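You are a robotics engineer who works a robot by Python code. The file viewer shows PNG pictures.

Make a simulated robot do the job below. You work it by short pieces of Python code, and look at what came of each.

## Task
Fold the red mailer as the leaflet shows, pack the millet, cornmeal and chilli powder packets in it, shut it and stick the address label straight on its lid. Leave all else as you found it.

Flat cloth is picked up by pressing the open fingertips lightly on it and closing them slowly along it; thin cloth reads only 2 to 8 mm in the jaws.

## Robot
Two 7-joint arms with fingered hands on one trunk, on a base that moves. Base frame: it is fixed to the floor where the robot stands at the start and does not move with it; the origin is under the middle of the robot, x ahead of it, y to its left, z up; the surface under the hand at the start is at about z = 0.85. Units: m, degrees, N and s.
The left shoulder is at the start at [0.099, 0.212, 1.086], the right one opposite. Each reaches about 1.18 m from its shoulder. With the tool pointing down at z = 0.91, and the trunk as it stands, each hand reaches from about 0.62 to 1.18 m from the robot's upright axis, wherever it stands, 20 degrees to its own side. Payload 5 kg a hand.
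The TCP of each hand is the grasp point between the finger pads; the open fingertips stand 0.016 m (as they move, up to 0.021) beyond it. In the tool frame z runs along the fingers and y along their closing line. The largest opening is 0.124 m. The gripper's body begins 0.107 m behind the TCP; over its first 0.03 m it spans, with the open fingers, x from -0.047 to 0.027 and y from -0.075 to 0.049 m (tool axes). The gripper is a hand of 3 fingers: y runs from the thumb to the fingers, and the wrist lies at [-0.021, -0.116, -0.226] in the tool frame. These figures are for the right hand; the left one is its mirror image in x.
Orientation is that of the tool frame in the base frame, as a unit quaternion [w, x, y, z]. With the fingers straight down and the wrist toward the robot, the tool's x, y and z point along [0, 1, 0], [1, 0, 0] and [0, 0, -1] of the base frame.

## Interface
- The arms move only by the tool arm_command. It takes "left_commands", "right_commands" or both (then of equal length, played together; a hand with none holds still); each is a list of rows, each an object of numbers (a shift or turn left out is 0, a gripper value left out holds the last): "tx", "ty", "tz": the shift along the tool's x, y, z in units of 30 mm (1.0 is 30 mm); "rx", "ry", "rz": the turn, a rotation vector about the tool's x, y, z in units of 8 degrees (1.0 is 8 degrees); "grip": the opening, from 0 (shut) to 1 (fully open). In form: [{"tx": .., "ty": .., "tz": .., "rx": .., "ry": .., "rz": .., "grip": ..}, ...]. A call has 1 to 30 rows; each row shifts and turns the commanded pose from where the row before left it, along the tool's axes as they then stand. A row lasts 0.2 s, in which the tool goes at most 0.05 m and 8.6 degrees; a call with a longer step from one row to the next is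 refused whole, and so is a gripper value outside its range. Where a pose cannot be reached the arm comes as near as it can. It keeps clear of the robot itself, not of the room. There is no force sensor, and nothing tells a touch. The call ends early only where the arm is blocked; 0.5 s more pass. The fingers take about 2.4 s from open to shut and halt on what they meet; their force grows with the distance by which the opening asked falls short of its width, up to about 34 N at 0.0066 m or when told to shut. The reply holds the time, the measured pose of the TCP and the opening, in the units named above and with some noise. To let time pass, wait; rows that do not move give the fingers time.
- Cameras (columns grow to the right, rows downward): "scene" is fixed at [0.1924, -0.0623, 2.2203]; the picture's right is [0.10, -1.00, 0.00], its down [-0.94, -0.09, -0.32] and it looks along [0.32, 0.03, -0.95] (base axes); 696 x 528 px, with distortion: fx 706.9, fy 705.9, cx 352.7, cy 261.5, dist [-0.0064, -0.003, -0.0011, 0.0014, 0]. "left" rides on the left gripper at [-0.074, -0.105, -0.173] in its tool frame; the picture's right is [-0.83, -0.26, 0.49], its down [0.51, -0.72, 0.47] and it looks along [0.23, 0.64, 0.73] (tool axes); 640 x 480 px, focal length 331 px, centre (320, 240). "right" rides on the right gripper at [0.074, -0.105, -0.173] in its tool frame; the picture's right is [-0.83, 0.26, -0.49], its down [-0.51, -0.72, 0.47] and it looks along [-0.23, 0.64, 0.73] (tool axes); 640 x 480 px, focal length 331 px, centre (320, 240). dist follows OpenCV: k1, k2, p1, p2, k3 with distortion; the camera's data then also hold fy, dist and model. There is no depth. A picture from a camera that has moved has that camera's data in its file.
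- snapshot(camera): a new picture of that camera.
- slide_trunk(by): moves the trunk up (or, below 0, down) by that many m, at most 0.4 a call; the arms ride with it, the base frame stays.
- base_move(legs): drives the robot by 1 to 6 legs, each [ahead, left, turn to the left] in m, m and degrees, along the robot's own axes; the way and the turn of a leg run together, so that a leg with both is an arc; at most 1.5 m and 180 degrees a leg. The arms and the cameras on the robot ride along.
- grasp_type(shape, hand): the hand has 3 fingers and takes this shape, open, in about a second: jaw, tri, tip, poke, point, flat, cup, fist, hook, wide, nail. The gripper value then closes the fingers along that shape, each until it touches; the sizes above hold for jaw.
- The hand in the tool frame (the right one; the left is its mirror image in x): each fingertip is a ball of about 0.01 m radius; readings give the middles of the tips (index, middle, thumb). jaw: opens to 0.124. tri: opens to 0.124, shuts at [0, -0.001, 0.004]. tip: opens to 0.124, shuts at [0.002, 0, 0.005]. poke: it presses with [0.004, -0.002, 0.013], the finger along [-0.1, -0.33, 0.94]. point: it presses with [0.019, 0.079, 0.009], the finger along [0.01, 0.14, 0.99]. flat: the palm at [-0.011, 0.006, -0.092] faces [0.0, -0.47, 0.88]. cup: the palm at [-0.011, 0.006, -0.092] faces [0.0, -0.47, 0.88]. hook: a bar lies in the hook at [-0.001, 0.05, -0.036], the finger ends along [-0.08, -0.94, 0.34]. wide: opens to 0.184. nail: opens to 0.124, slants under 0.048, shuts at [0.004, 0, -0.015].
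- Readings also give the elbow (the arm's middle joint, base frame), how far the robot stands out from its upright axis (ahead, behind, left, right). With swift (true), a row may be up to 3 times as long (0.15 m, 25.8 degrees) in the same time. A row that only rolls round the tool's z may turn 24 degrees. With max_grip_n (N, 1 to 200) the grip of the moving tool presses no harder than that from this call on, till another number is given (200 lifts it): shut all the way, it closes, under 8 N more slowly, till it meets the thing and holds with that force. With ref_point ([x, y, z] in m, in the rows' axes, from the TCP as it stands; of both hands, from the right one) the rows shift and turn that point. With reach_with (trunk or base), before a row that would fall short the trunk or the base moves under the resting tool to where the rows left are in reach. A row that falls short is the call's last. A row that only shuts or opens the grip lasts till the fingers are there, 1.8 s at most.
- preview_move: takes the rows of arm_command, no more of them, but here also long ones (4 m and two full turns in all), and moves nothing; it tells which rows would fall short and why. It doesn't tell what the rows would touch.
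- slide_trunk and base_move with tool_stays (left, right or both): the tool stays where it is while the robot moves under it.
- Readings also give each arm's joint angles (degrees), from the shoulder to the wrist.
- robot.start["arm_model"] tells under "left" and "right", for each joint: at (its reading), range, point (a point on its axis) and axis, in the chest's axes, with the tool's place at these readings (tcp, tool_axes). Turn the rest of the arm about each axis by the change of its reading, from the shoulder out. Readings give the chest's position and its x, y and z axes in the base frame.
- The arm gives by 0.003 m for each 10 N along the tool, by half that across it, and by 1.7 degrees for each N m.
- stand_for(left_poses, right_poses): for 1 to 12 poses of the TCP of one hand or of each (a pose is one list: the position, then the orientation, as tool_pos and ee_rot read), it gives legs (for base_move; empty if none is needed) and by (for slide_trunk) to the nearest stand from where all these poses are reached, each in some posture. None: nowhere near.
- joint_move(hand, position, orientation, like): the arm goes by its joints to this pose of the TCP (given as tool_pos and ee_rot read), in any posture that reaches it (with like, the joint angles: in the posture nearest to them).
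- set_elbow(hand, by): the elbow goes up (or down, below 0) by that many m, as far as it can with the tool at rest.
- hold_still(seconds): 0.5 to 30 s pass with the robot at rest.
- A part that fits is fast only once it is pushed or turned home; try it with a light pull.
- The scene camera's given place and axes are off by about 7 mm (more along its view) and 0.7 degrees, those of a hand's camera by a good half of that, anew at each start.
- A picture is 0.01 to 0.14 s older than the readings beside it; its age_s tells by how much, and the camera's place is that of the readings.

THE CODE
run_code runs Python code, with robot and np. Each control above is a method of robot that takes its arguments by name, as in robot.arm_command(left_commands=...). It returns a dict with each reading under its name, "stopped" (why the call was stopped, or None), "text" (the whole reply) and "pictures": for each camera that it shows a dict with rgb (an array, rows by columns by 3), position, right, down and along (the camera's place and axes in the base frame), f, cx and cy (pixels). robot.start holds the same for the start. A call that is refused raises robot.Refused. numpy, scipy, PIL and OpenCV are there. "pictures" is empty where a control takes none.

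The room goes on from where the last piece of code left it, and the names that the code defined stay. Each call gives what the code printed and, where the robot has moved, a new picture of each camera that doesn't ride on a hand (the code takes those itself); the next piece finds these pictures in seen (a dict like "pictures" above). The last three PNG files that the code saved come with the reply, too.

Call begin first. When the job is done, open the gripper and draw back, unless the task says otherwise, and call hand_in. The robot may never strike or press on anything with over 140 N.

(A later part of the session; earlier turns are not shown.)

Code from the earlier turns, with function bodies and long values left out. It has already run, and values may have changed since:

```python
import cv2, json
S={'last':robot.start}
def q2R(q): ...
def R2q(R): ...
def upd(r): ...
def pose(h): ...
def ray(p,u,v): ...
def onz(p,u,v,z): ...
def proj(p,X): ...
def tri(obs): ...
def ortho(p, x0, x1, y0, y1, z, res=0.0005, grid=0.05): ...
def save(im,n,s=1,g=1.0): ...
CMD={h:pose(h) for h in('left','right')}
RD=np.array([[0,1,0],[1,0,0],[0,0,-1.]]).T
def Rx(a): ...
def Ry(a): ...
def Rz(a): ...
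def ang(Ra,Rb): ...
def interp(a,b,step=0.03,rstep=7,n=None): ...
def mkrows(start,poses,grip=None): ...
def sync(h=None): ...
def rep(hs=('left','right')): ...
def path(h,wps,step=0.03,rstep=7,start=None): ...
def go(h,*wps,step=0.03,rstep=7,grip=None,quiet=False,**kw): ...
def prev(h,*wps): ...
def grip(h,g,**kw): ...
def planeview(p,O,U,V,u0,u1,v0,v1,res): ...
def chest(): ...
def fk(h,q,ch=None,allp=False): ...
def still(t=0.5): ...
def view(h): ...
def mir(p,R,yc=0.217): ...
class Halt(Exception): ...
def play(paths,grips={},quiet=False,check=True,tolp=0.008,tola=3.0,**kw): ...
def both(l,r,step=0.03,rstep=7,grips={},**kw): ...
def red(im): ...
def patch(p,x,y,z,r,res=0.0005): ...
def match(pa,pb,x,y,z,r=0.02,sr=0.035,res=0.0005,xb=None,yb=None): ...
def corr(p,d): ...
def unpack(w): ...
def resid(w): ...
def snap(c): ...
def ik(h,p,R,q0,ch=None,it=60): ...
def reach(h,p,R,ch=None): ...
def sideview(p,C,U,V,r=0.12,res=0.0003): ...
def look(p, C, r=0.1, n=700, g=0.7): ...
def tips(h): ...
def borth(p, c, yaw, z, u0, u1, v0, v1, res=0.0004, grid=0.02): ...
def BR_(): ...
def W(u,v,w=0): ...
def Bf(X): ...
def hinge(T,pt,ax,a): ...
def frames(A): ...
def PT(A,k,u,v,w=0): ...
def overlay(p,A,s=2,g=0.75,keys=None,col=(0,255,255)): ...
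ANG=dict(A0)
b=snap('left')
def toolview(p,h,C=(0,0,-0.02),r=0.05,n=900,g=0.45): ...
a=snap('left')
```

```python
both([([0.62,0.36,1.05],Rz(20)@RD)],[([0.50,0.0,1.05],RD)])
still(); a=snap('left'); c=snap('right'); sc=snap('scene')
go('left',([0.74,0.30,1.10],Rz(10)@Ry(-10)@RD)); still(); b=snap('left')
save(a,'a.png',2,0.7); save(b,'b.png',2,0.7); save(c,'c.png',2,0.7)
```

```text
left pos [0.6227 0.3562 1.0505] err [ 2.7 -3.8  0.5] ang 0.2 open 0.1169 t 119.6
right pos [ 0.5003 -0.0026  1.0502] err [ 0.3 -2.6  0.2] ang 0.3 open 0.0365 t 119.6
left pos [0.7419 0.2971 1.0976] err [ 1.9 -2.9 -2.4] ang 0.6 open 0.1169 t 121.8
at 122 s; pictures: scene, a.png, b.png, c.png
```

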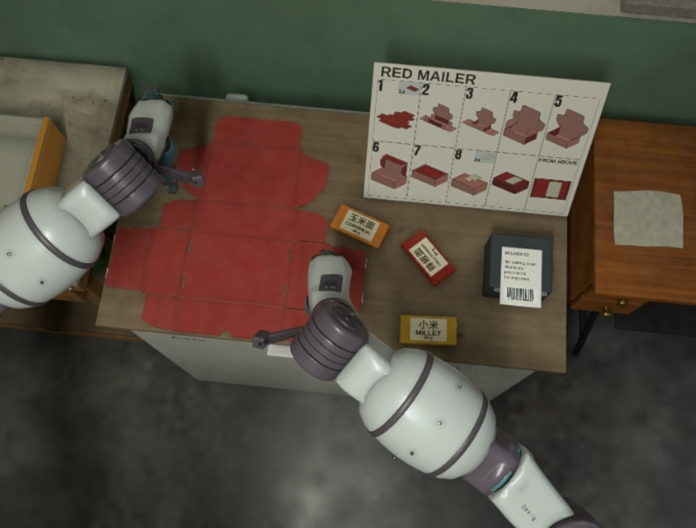

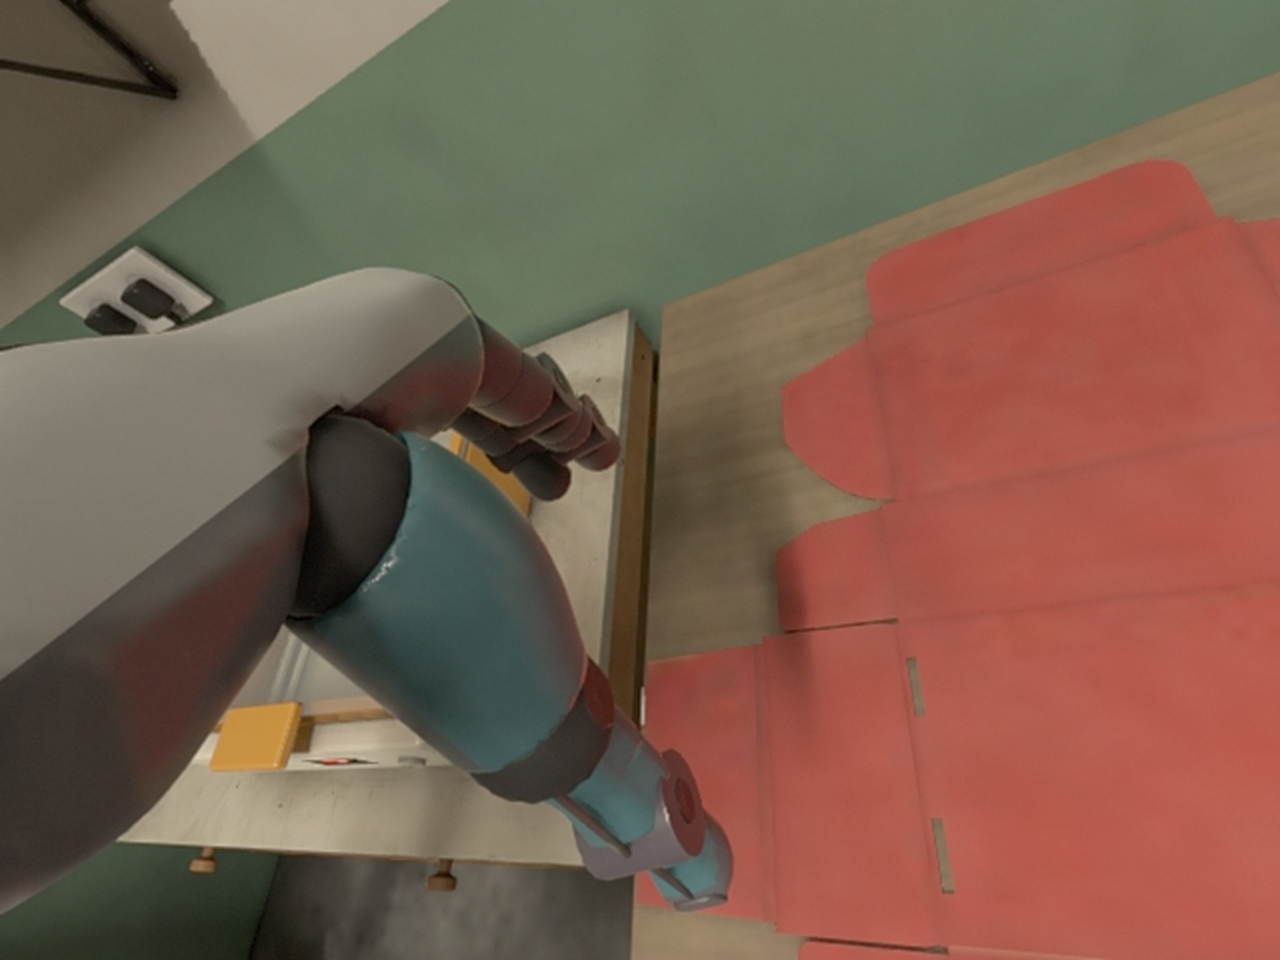

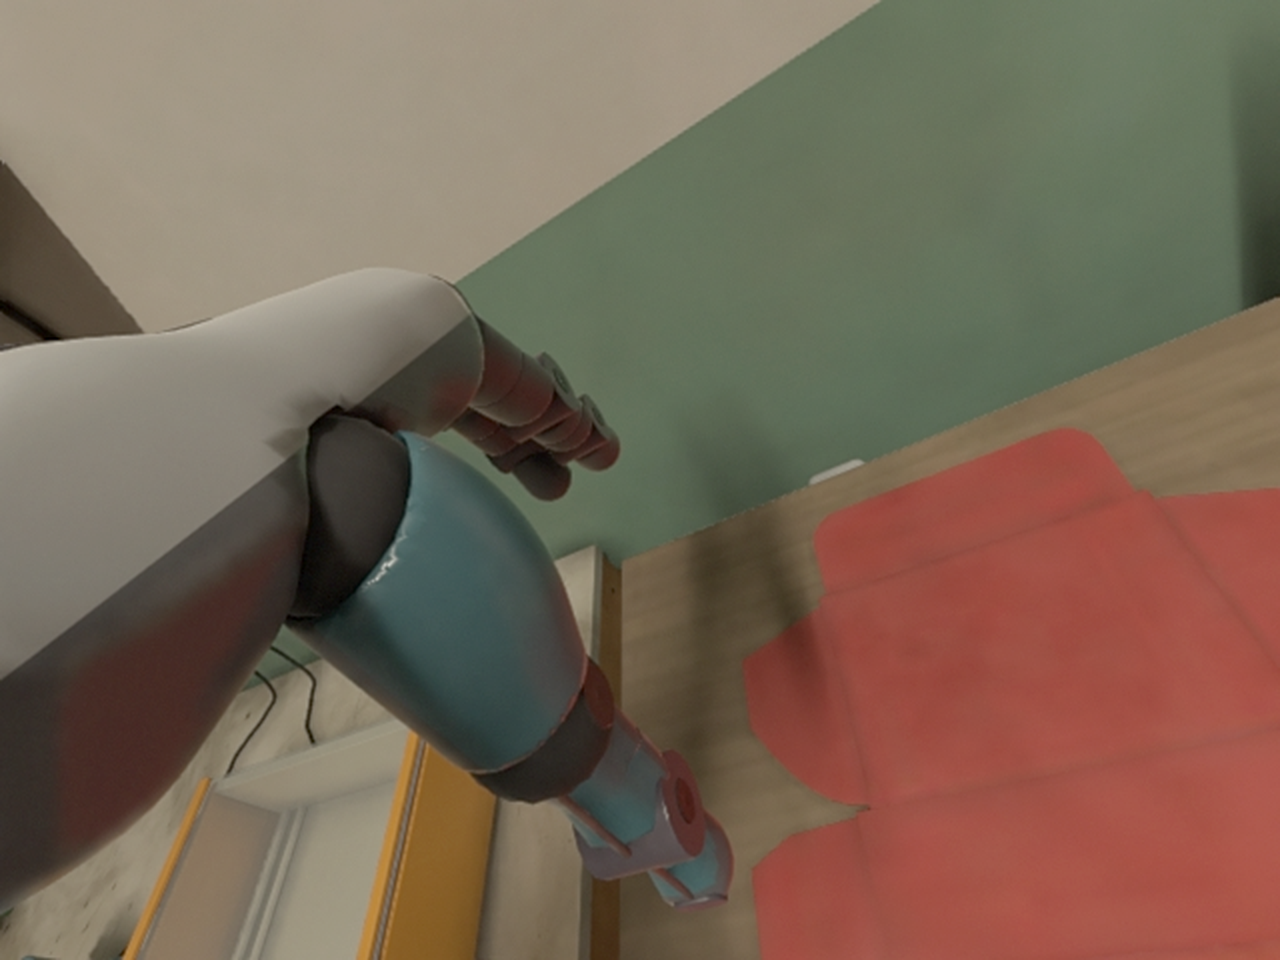

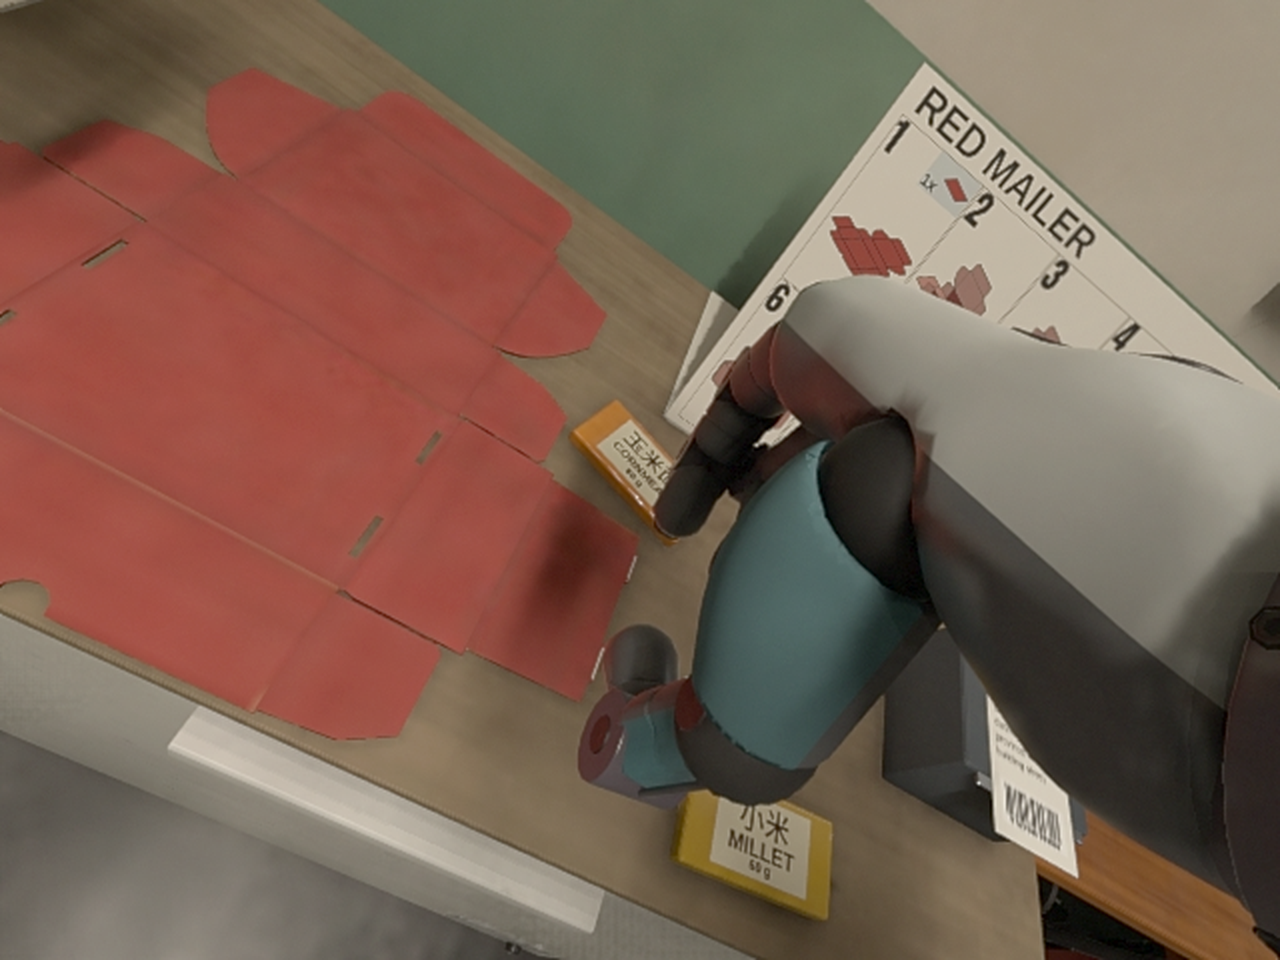

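```python
print('bench corner',tri([(a,314,155),(b,298,272.5),(sc,128,67)]))
print('board BL corner',tri([(a,332,153),(b,311,280.5),(sc,146,95.5)]))
print('handle front left',tri([(c,84,373.5),(sc,267,355)]),tri([(c,294,466),(sc,388.5,367)]))
print('leaflet',tri([(c,462,31),(sc,374,62)]),tri([(c,332,207),(sc,363,196)]))
print('label corners',tri([(c,538,437),(sc,540.5,307.5)]),tri([(c,497,417),(sc,499.5,304)]))
print('millet',tri([(c,336,428),(sc,400,342)]),tri([(c,414,457),(sc,456.5,346)]))
# wall from the paint line: intersect planes
def line3(obs):
    ns=[];ds=[]
    for p,(u1,v1),(u2,v2) in obs:
        o,d1=ray(p,u1,v1);_,d2=ray(p,u2,v2);n=np.cross(d1,d2);n/=np.linalg.norm(n);ns.append(n);ds.append(n@o)
    ns=np.array(ns);ds=np.array(ds)
    return np.linalg.lstsq(ns[:,[0,2]],ds-ns[:,1]*0.2,rcond=None)[0]
print(line3([(b,(230,141),(439,0)),(sc,(432,0),(696,22)),(a,(130,69),(223,0))]))
```

```text
bench corner (array([1.0955, 0.5338, 0.7789]), [[1.0, -0.9], [0.4, 0.1], [-1.5, 0.1]])
board BL corner (array([0.9736, 0.4421, 0.8684]), [[0.0, -0.9], [0.4, 1.2], [-0.3, -0.5]])
handle front left (array([0.4391, 0.12  , 0.8131]), [[0.7, 0.1], [-0.3, -0.0]]) (array([ 0.4335, -0.1241,  0.8178]), [[0.4, -0.8], [-0.1, 0.4]])
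leaflet (array([ 0.925 , -0.0495,  1.1264]), [[0.0, 0.0], [-0.1, -0.1]]) (array([ 0.7774, -0.0463,  0.8648]), [[-0.0, -0.0], [0.0, -0.1]])
label corners (array([ 0.5491, -0.395 ,  0.9354]), [[-0.0, 0.2], [-0.0, -0.2]]) (array([ 0.5481, -0.3188,  0.9352]), [[-0.1, -1.2], [0.1, 0.7]])
millet (array([ 0.4771, -0.1415,  0.8618]), [[0.1, -0.3], [-0.0, 0.1]]) (array([ 0.4789, -0.25  ,  0.8704]), [[-0.3, 2.0], [0.0, -1.2]])
[1.0898 1.1032]
at 122 s; pictures: none, as the robot has not moved
```

```python
go('left',([0.57,0.31,1.02],Ry(-50)@RD)); still(); sync()
go('right',([0.505,0.165,1.02],Rz(45)@RD)); still(1)
a=snap('left'); save(a,'a.png',2,0.5); save(toolview(a,'right',(0.003,-0.01,-0.02),0.06,1100),'b.png')
pp,R=pose('right'); print(R.T@(a['position']-pp),S['last']['right_fingertips'])
```

```text
left pos [0.5714 0.3065 1.0204] err [ 1.4 -3.5  0.4] ang 0.2 open 0.1169 t 127.0
right pos [0.504  0.1628 1.0168] err [-1.  -2.2 -3.2] ang 0.2 open 0.0365 t 129.4
[ 0.1427 -0.0447 -0.0331] [[0.0035, 0.0297, -0.014], [-0.0133, -0.0037, -0.057], [0.0025, -0.0291, -0.0158]]
at 131 s; pictures: scene, a.png, b.png
```

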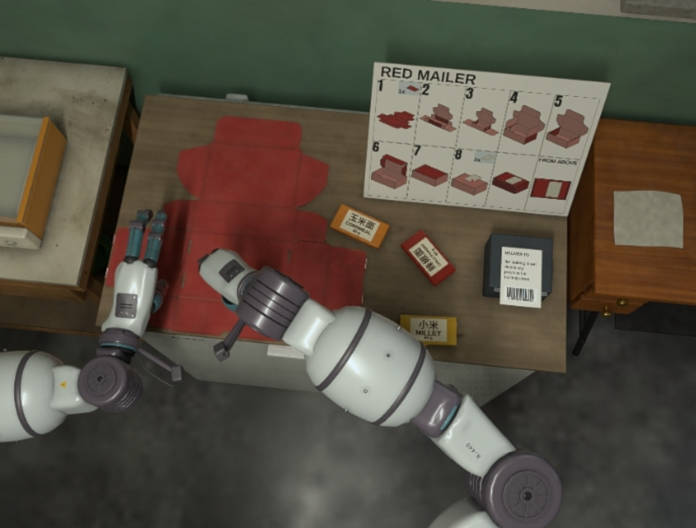

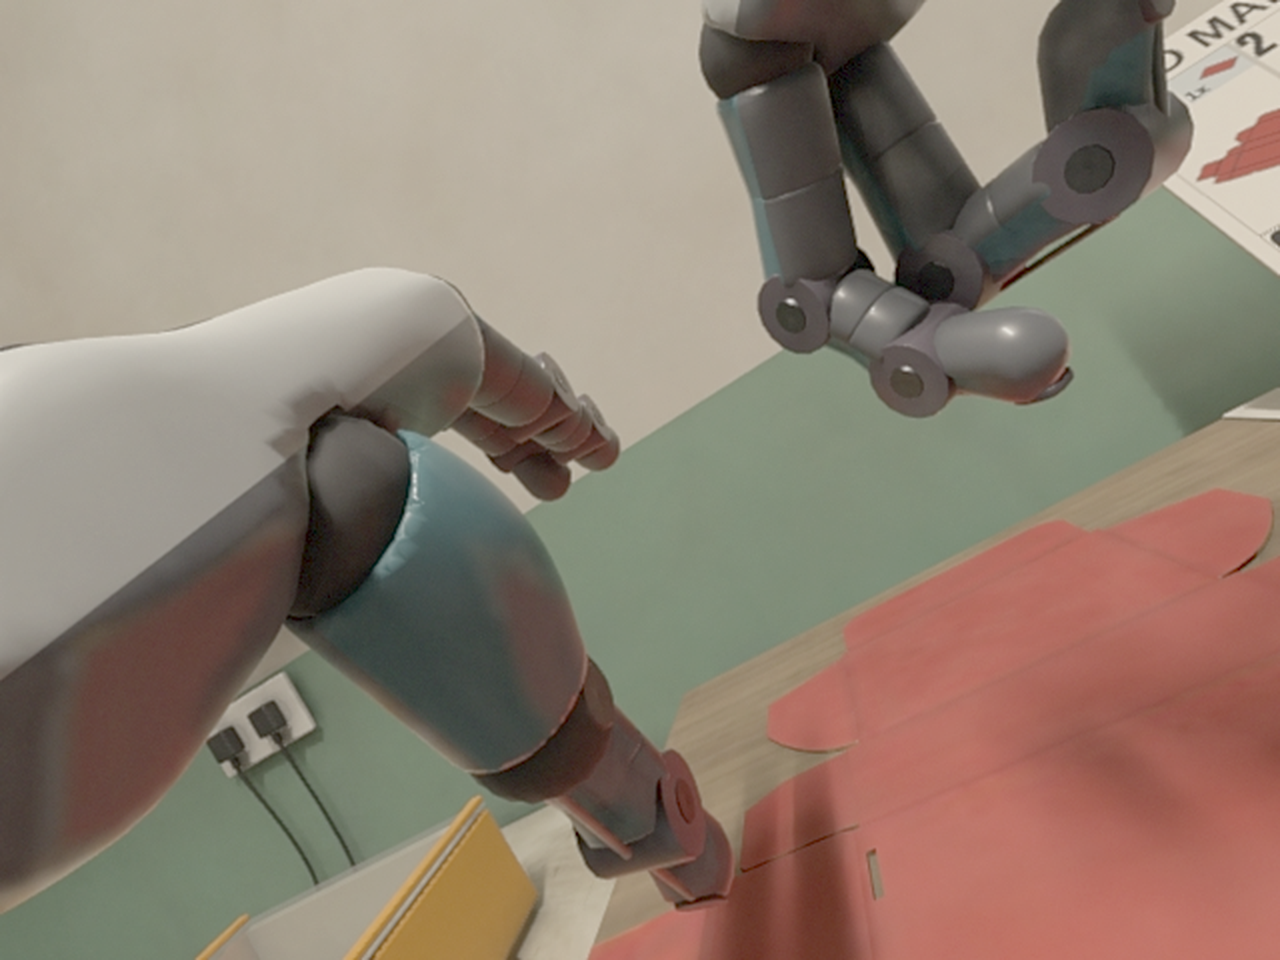

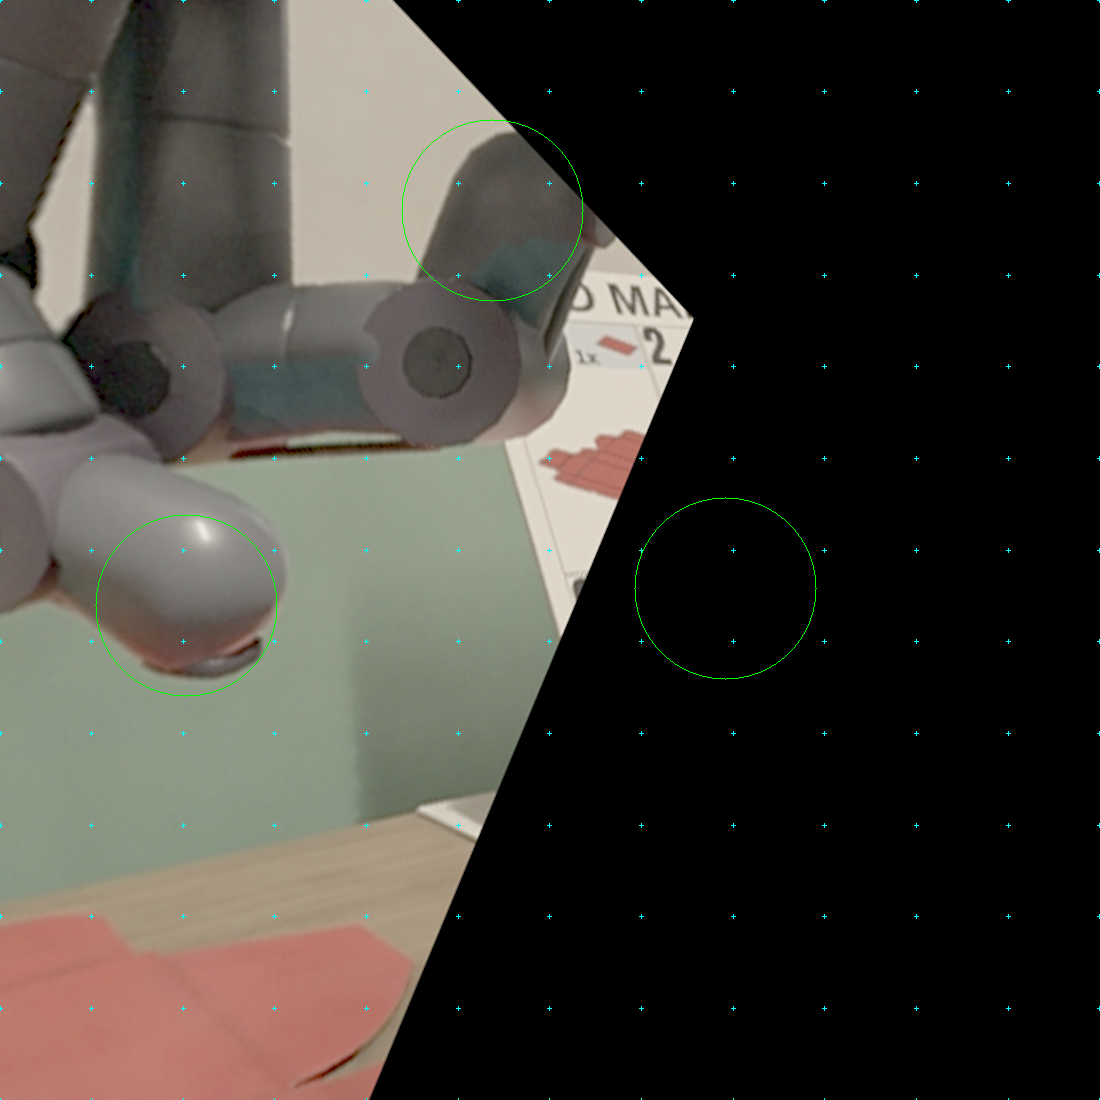

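```python
both([([0.55,0.255,1.035],Rz(-18)@Ry(-50)@RD)],[([0.505,0.135,1.02],Rz(45)@RD)],step=0.01,rstep=3); still(1)
a=snap('left'); save(a,'a.png',2,0.5); save(toolview(a,'right',(0.003,-0.01,-0.02),0.06,1100),'b.png')
pp,R=pose('right'); print(R.T@(a['position']-pp),S['last']['right_fingertips'])
```

```text
left pos [0.5499 0.2558 1.0358] err [-0.1  0.8  0.8] ang 0.2 open 0.1169 t 134.2
right pos [0.5029 0.1324 1.019 ] err [-2.1 -2.6 -1. ] ang 0.5 open 0.0365 t 134.2
[ 0.1968 -0.0356 -0.0447] [[0.0035, 0.0297, -0.014], [-0.0133, -0.0037, -0.057], [0.0025, -0.0291, -0.0158]]
at 135 s; pictures: scene, a.png, b.png
```

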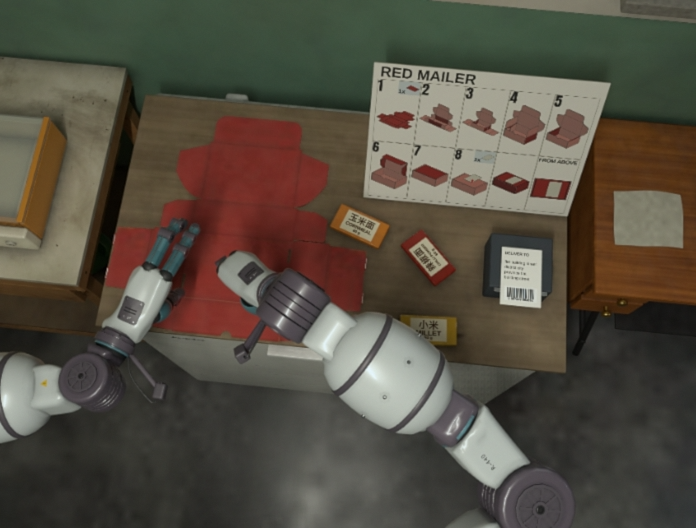

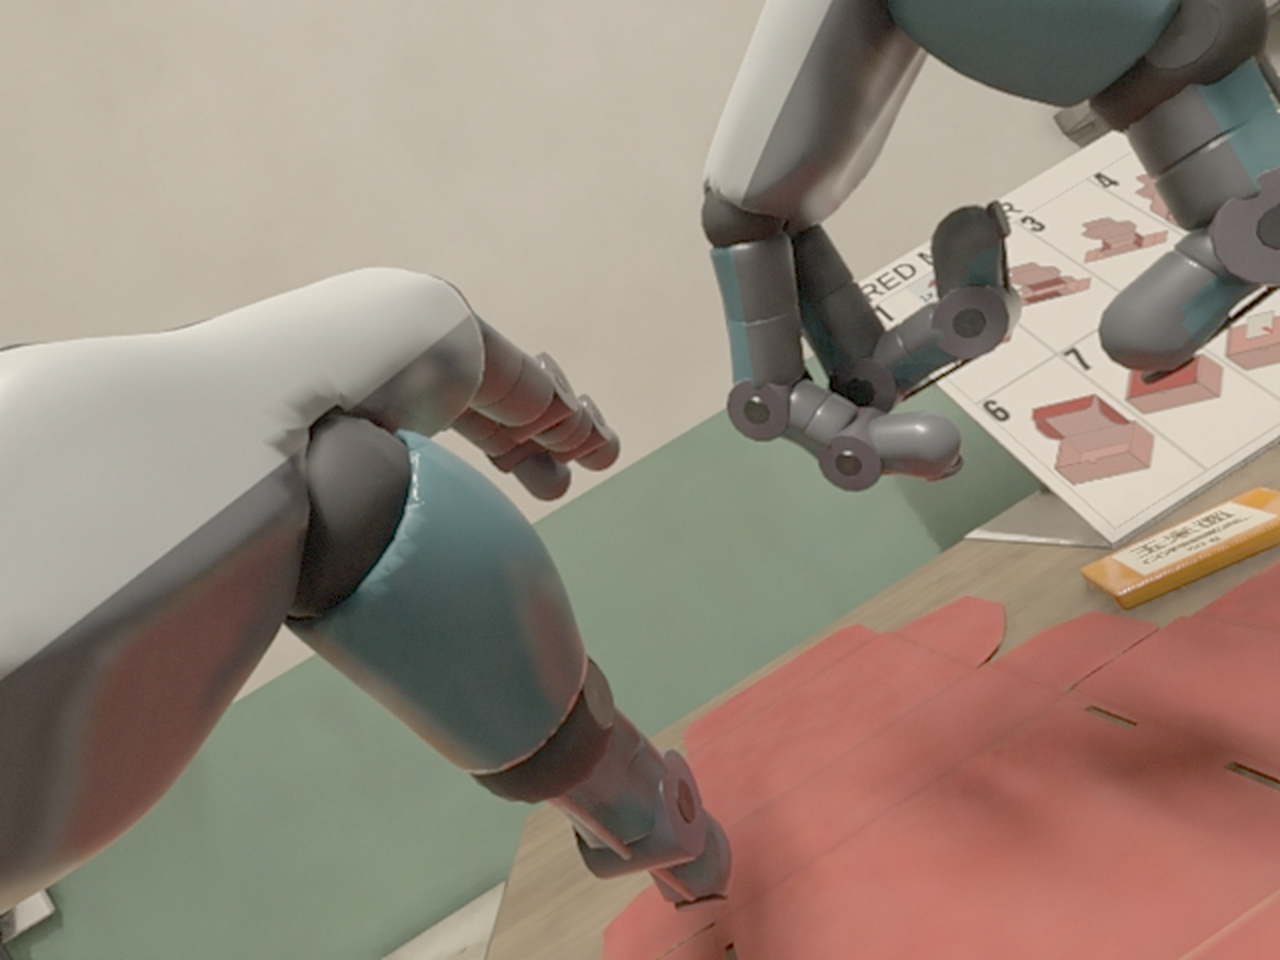

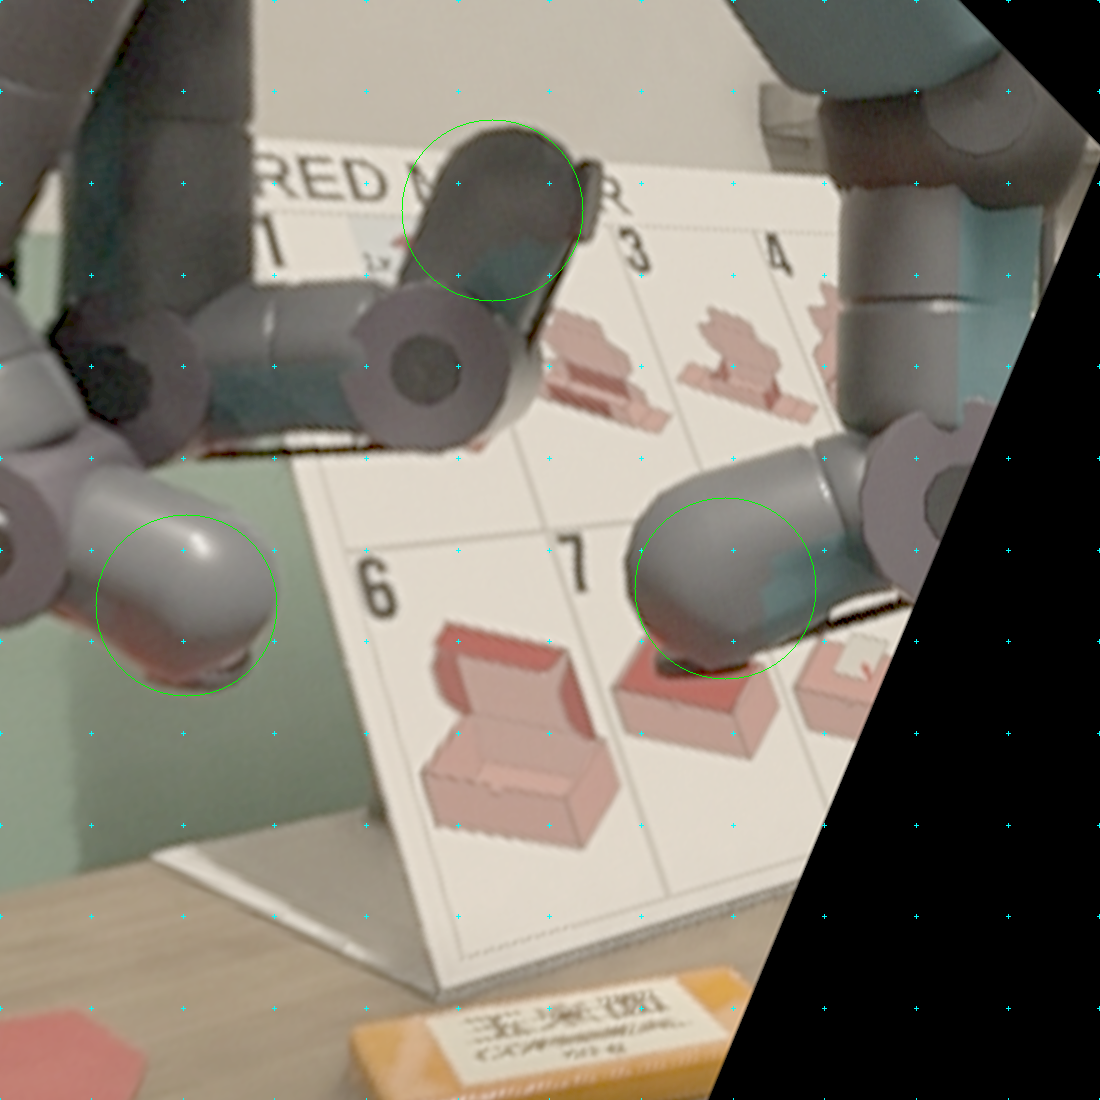

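```python
def at(pt_tool,X,R): return (np.array(X,float)-R@np.array(pt_tool,float),R)
def ft(h,i): return np.array(S['last'][h+'_fingertips'][i])
def settle(h,target,n=2,tol=0.0007):
    # closed loop on the measured pose, in free air only
    for k in range(n):
        still(); sync(h)
        if np.linalg.norm(pose(h)[0]-target[0])<tol and ang(pose(h)[1],target[1])<0.5: break
        go(h,target,quiet=True)
    CMD[h]=target
def probe(h,d=(0,0,-1),step=0.001,maxd=0.012,thr=0.0016,verbose=False):
    d=np.array(d,float); p0=pose(h)[0]; c0=CMD[h][0].copy(); out=[]
    for k in range(1,int(maxd/step)+1):
        go(h,c0+d*step*k,quiet=True)
        lag=step*k-(pose(h)[0]-p0)@d; out.append(round(lag*1000,1))
        if lag>thr: break
    print(h,'probe lags',out,'pos',pose(h)[0],'tips z',tips(h)[:,2])
    return lag
both([([0.62,0.33,1.0],Rx(-25)@RD)],[([0.47,0.10,0.97],Ry(-15)@RD)])
r=upd(robot.grasp_type(shape='tip',hand='left')); grip('left',0.55); sync()
RL=Rx(-25)@RD
mid=(ft('left',0)+ft('left',2))/2
tgt=at(mid,W(70,45,17),RL); go('left',(tgt[0]+[0,0,0.03],RL),tgt); settle('left',tgt)
probe('left',step=0.002,maxd=0.016,thr=0.003)
NT=np.array([0.0025,-0.0217,-0.0065]); RR=Ry(-15)@RD
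tgt=at(NT,W(-130,-45,6),RR); go('right',tgt); settle('right',tgt)
probe('right',step=0.001,maxd=0.01,thr=0.0015)
print(Bf(pose('right')[0]+pose('right')[1]@NT))
save(overlay(snap('right'),ANG),'a.png'); save(overlay(snap('left'),ANG),'b.png')
```

```text
left pos [0.6222 0.3318 0.9997] err [ 2.2  1.8 -0.3] ang 0.3 open 0.1169 t 139.6
right pos [0.4684 0.0957 0.9692] err [-1.6 -4.3 -0.8] ang 0.6 open 0.0365 t 139.6
left opening 0.0678 [[-0.0006, 0.0441, 0.0056], [0.0126, -0.0036, -0.0551], [-0.0004, -0.045, 0.0046]]
left pos [0.6698 0.2408 0.885 ] err [-2.6 -1.1 -0.4] ang 0.4 open 0.0678 t 144.8
left probe lags [np.float64(-1.1), np.float64(-0.1), np.float64(2.0), np.float64(3.7)] pos [0.6732 0.244  0.8822] tips z [0.8772 0.9267 0.8799]
right pos [0.492  0.1543 0.8685] err [-1.2  4.5 -0.8] ang 0.3 open 0.0365 t 150.6
right probe lags [np.float64(1.0), np.float64(-0.1), np.float64(-0.5), np.float64(0.7), np.float64(2.2)] pos [0.4936 0.1476 0.8662] tips z [0.8872 0.9205 0.8754]
[-129.603   -47.179     3.0394]
at 156 s; pictures: scene, a.png, b.png
```

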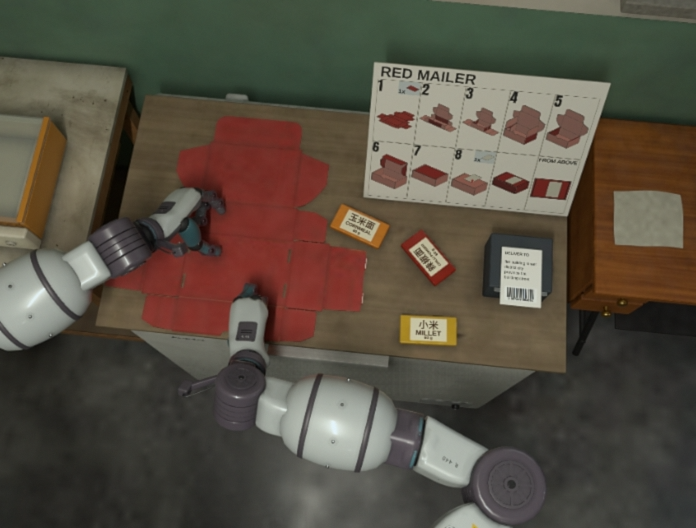

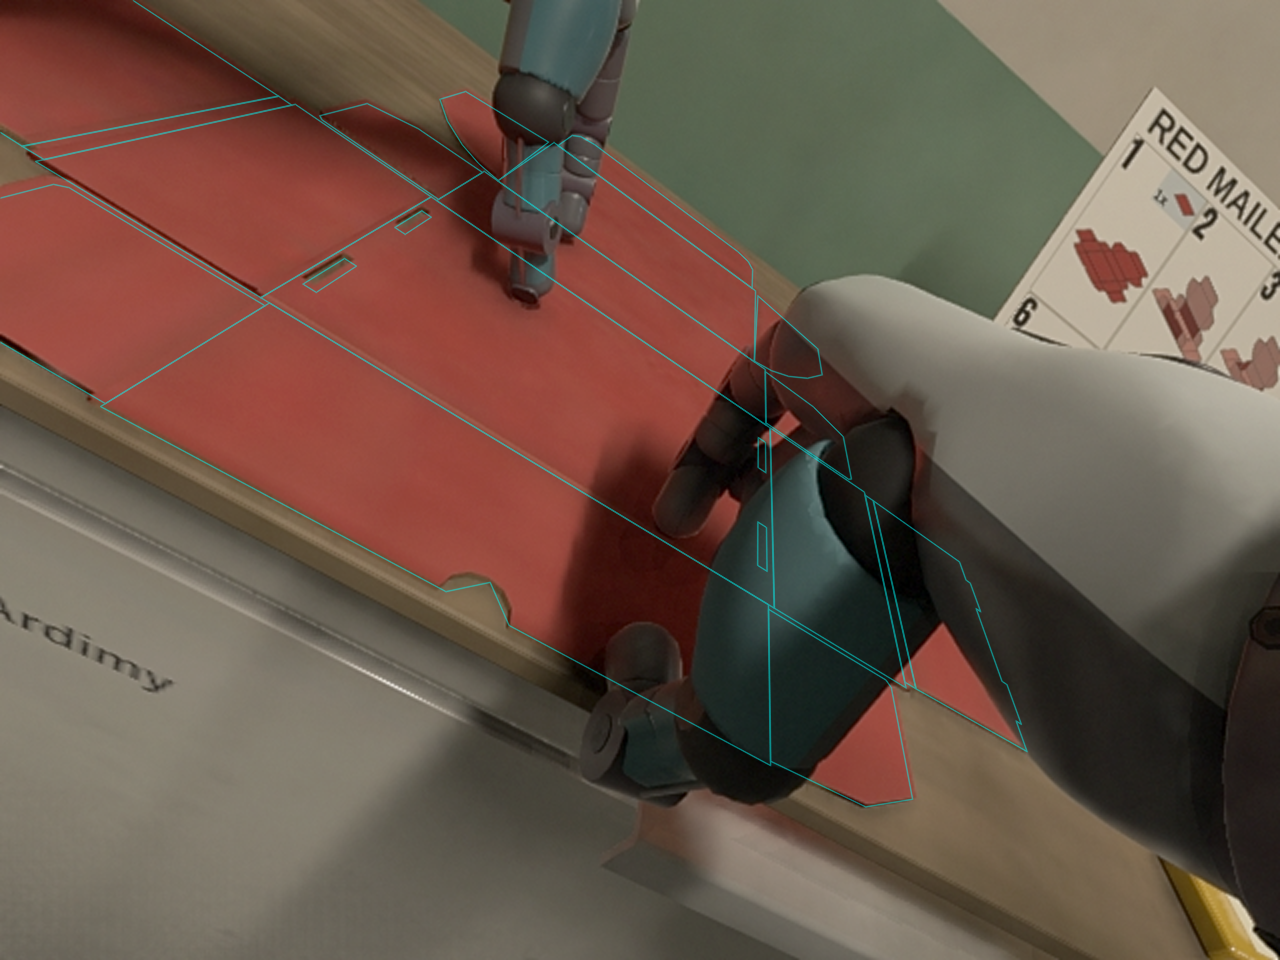

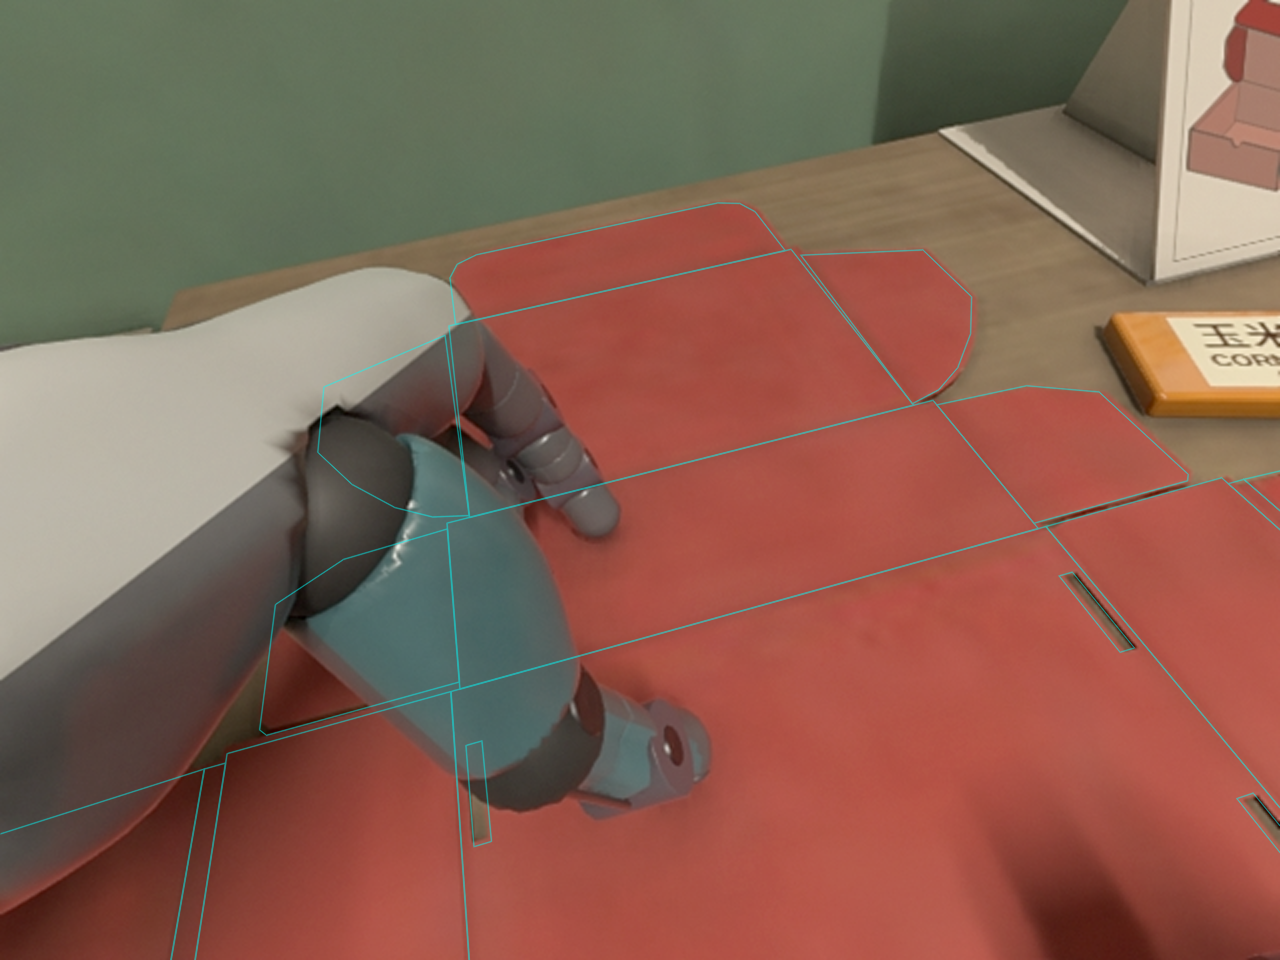

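```python
def nailpos(h='right',N=None):
    p,R=pose(h); return Bf(p+R@(NT if N is None else N))
c=CMD['right'][0].copy()
for k in range(1,10):
    go('right',c+[-0.0015*k,0,0],quiet=True); print(k,nailpos(),ft('right',2),Bf(fk('right',S['last']['right_joint angles'])[0])[2].round(1))
a=snap('right'); save(look(a,W(-140,-45,5),0.04,800),'a.png')
```

```text
1 [-132.1893  -48.1176    3.7394] [ 0.0031 -0.0279 -0.0174] 2.6
2 [-131.9953  -47.7147    3.9394] [ 0.0036 -0.03   -0.0163] 3.5
3 [-133.6951  -47.74      3.0394] [ 0.0034 -0.0301 -0.0168] 3.6
4 [-134.8949  -47.7578    3.3394] [ 0.0034 -0.0301 -0.0168] 1.8
5 [-135.5977  -47.8684    2.7124] [ 0.0036 -0.0309 -0.0166] 1.5
6 [-138.3279  -46.1354    1.5726] [ 0.002  -0.0324 -0.0171] 1.1
7 [-139.1994  -48.1537    1.5443] [ 0.0028 -0.029  -0.0158] 2.2
8 [-140.6859  -48.7391    2.4772] [ 0.0028 -0.029  -0.0158] 2.5
9 [-142.2931  -48.2629    1.6772] [ 0.0028 -0.029  -0.0158] 1.5
at 162 s; pictures: scene, a.png
```

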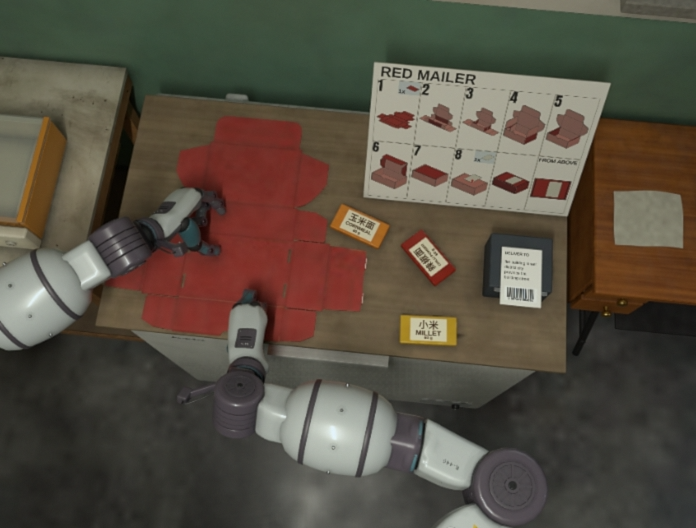

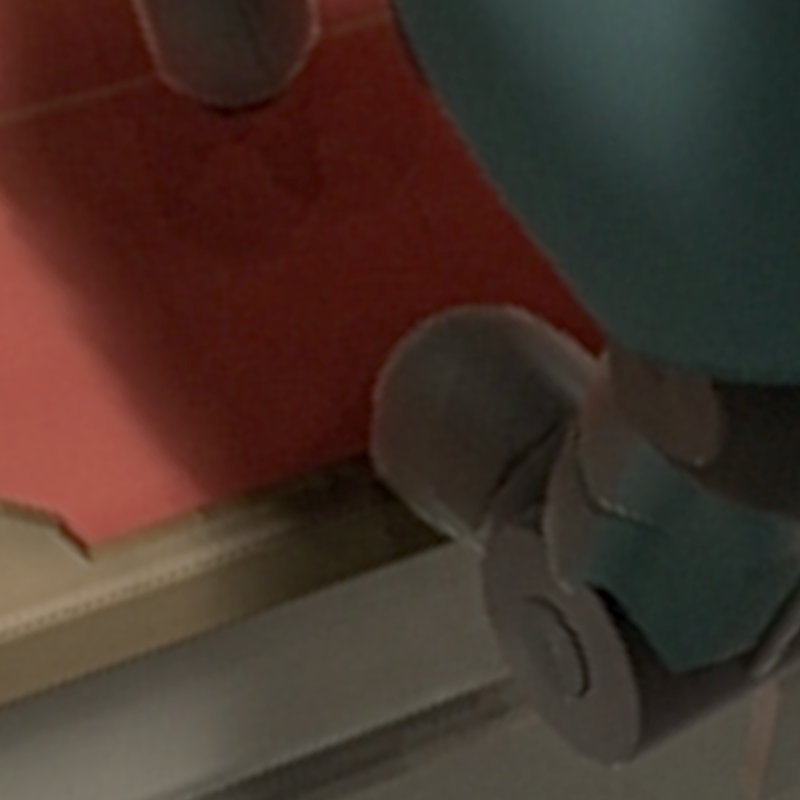

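```python
c=CMD['right'][0].copy()+[0,0,-0.0007]
go('right',c,quiet=True); print(nailpos())
for k in range(1,6):
    go('right',c+[0.001*k,0,0],quiet=True); print(k,nailpos(),ft('right',2),'ang %.1f'%ang(pose('right')[1],RR))
a=snap('right')
c=CMD['right'][0].copy()
go('right',c+[0.001,0,0.010],step=0.001); print(nailpos(),ft('right',2))
b=snap('right')
save(np.hstack([look(a,W(-130,-20,5),0.06,700),look(b,W(-130,-20,5),0.06,700)]),'a.png')
```

```text
[-142.1827  -48.9614    2.1772]
1 [-141.2903  -48.448     2.6772] [ 0.0033 -0.0282 -0.0167] ang 0.2
2 [-140.8948  -48.1421    2.4772] [ 0.0028 -0.0285 -0.017 ] ang 0.2
3 [-140.8978  -47.9421    1.7772] [ 0.0032 -0.0303 -0.0154] ang 0.2
4 [-139.4995  -48.053     2.6726] [ 0.0032 -0.0303 -0.0154] ang 0.2
5 [-139.193   -48.4536    2.9078] [ 0.0032 -0.0303 -0.0154] ang 0.2
right pos [0.4862 0.1465 0.8738] err [ 0.5 -3.3  0.2] ang 0.2 open 0.0365 t 169.3
[-136.9907  -48.3841   10.4772] [ 0.0019 -0.0287 -0.0161]
at 169 s; pictures: scene, a.png
```

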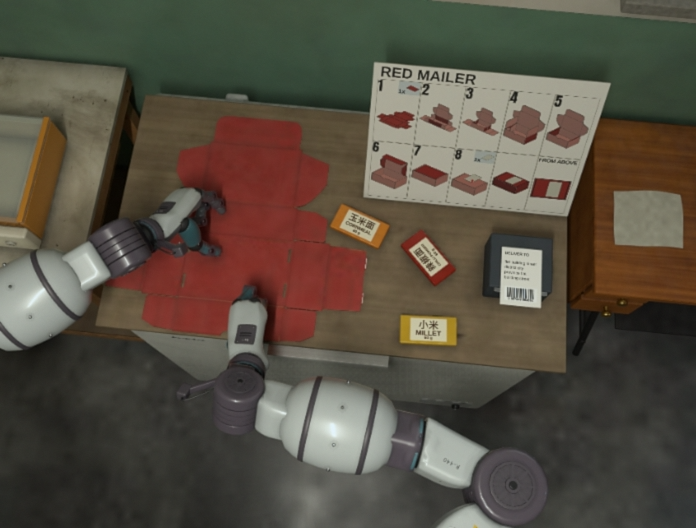

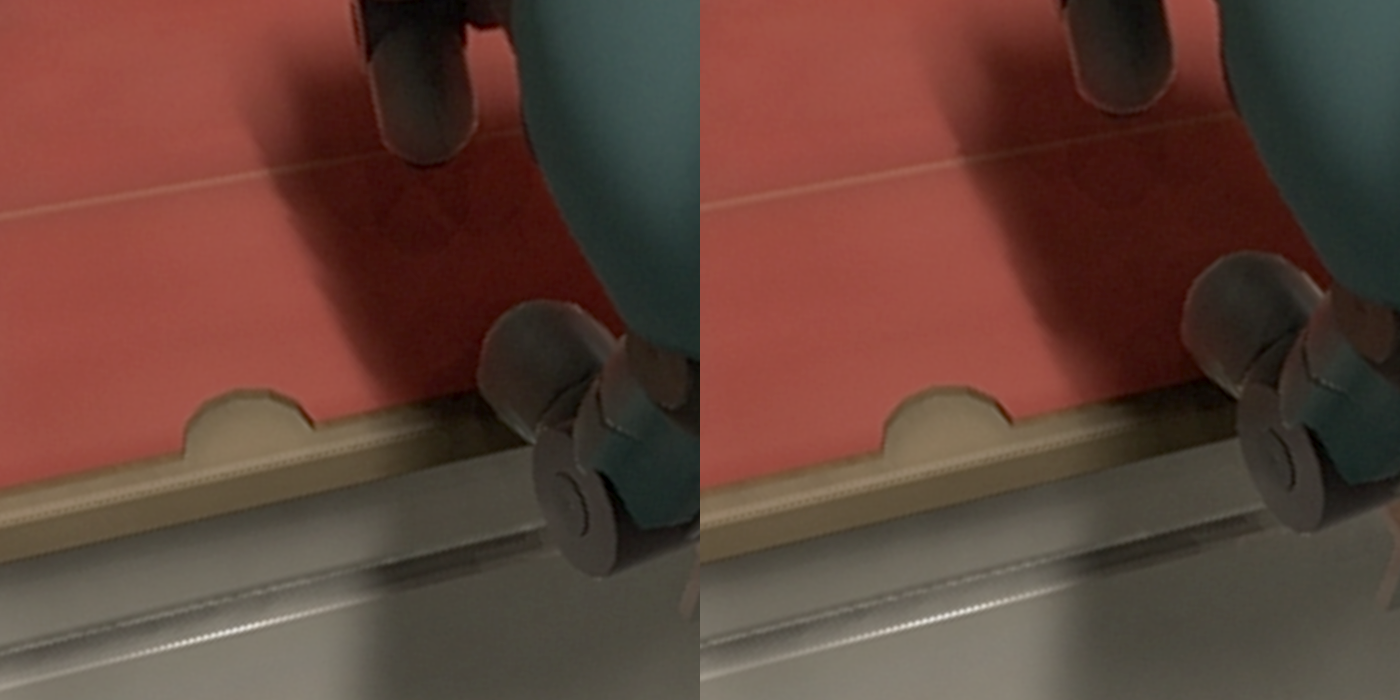

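```python
both([CMD['left'][0]+[0,0,0.08],([0.56,0.34,1.08],Rz(-18)@Ry(-45)@RD)],[CMD['right'][0]+[0,0,0.08],([0.52,0.06,1.02],Rz(40)@RD)])
still(); ims=[]
for sh in ['poke','point','flat','hook','fist','jaw']:
    r=upd(robot.grasp_type(shape=sh,hand='right')); still(1.0); print(sh,S['last']['right_fingertips'],S['last']['right_opening'])
    a=snap('left'); im=toolview(a,'right',(0.003,0.02,-0.07),0.125,500,0.55); cv2.putText(im,sh,(10,480),0,1,(255,255,0),2); ims.append(im)
save(np.vstack([np.hstack(ims[:3]),np.hstack(ims[3:])]),'a.png'); save(a,'b.png',1,0.6)
pp,R=pose('right'); print(R.T@(a['position']-pp))
```

```text
left pos [0.5583 0.3407 1.0773] err [-1.7  0.7 -2.7] ang 0.3 open 0.0676 t 172.7
right pos [0.522  0.056  1.0209] err [ 2.  -4.   0.9] ang 0.2 open 0.0365 t 172.7
poke [[0.005, 0.0021, 0.0041], [-0.0128, -0.0038, -0.0573], [0.0077, -0.0042, -0.0501]] 0.0
point [[0.0186, 0.0772, 0.0002], [-0.0133, -0.0083, -0.0699], [0.0226, 0.0369, -0.0318]] 0.1191
flat [[0.0158, 0.1182, -0.0296], [-0.0154, 0.1314, -0.0238], [0.0523, 0.0691, -0.0586]] 0.1191
hook [[0.0121, 0.0426, -0.0204], [-0.0148, 0.0455, -0.0128], [0.0611, 0.0591, -0.0506]] 0.0401
fist [[0.0086, -0.0061, -0.0694], [-0.0144, -0.0093, -0.069], [0.029, 0.0208, -0.0232]] 0.0
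jaw [[0.009, 0.0659, 0.0061], [-0.0144, 0.0706, 0.004], [0.0, -0.072, 0.0021]] 0.117
[ 0.3219  0.0441 -0.1035]
at 187 s; pictures: scene, a.png, b.png
```

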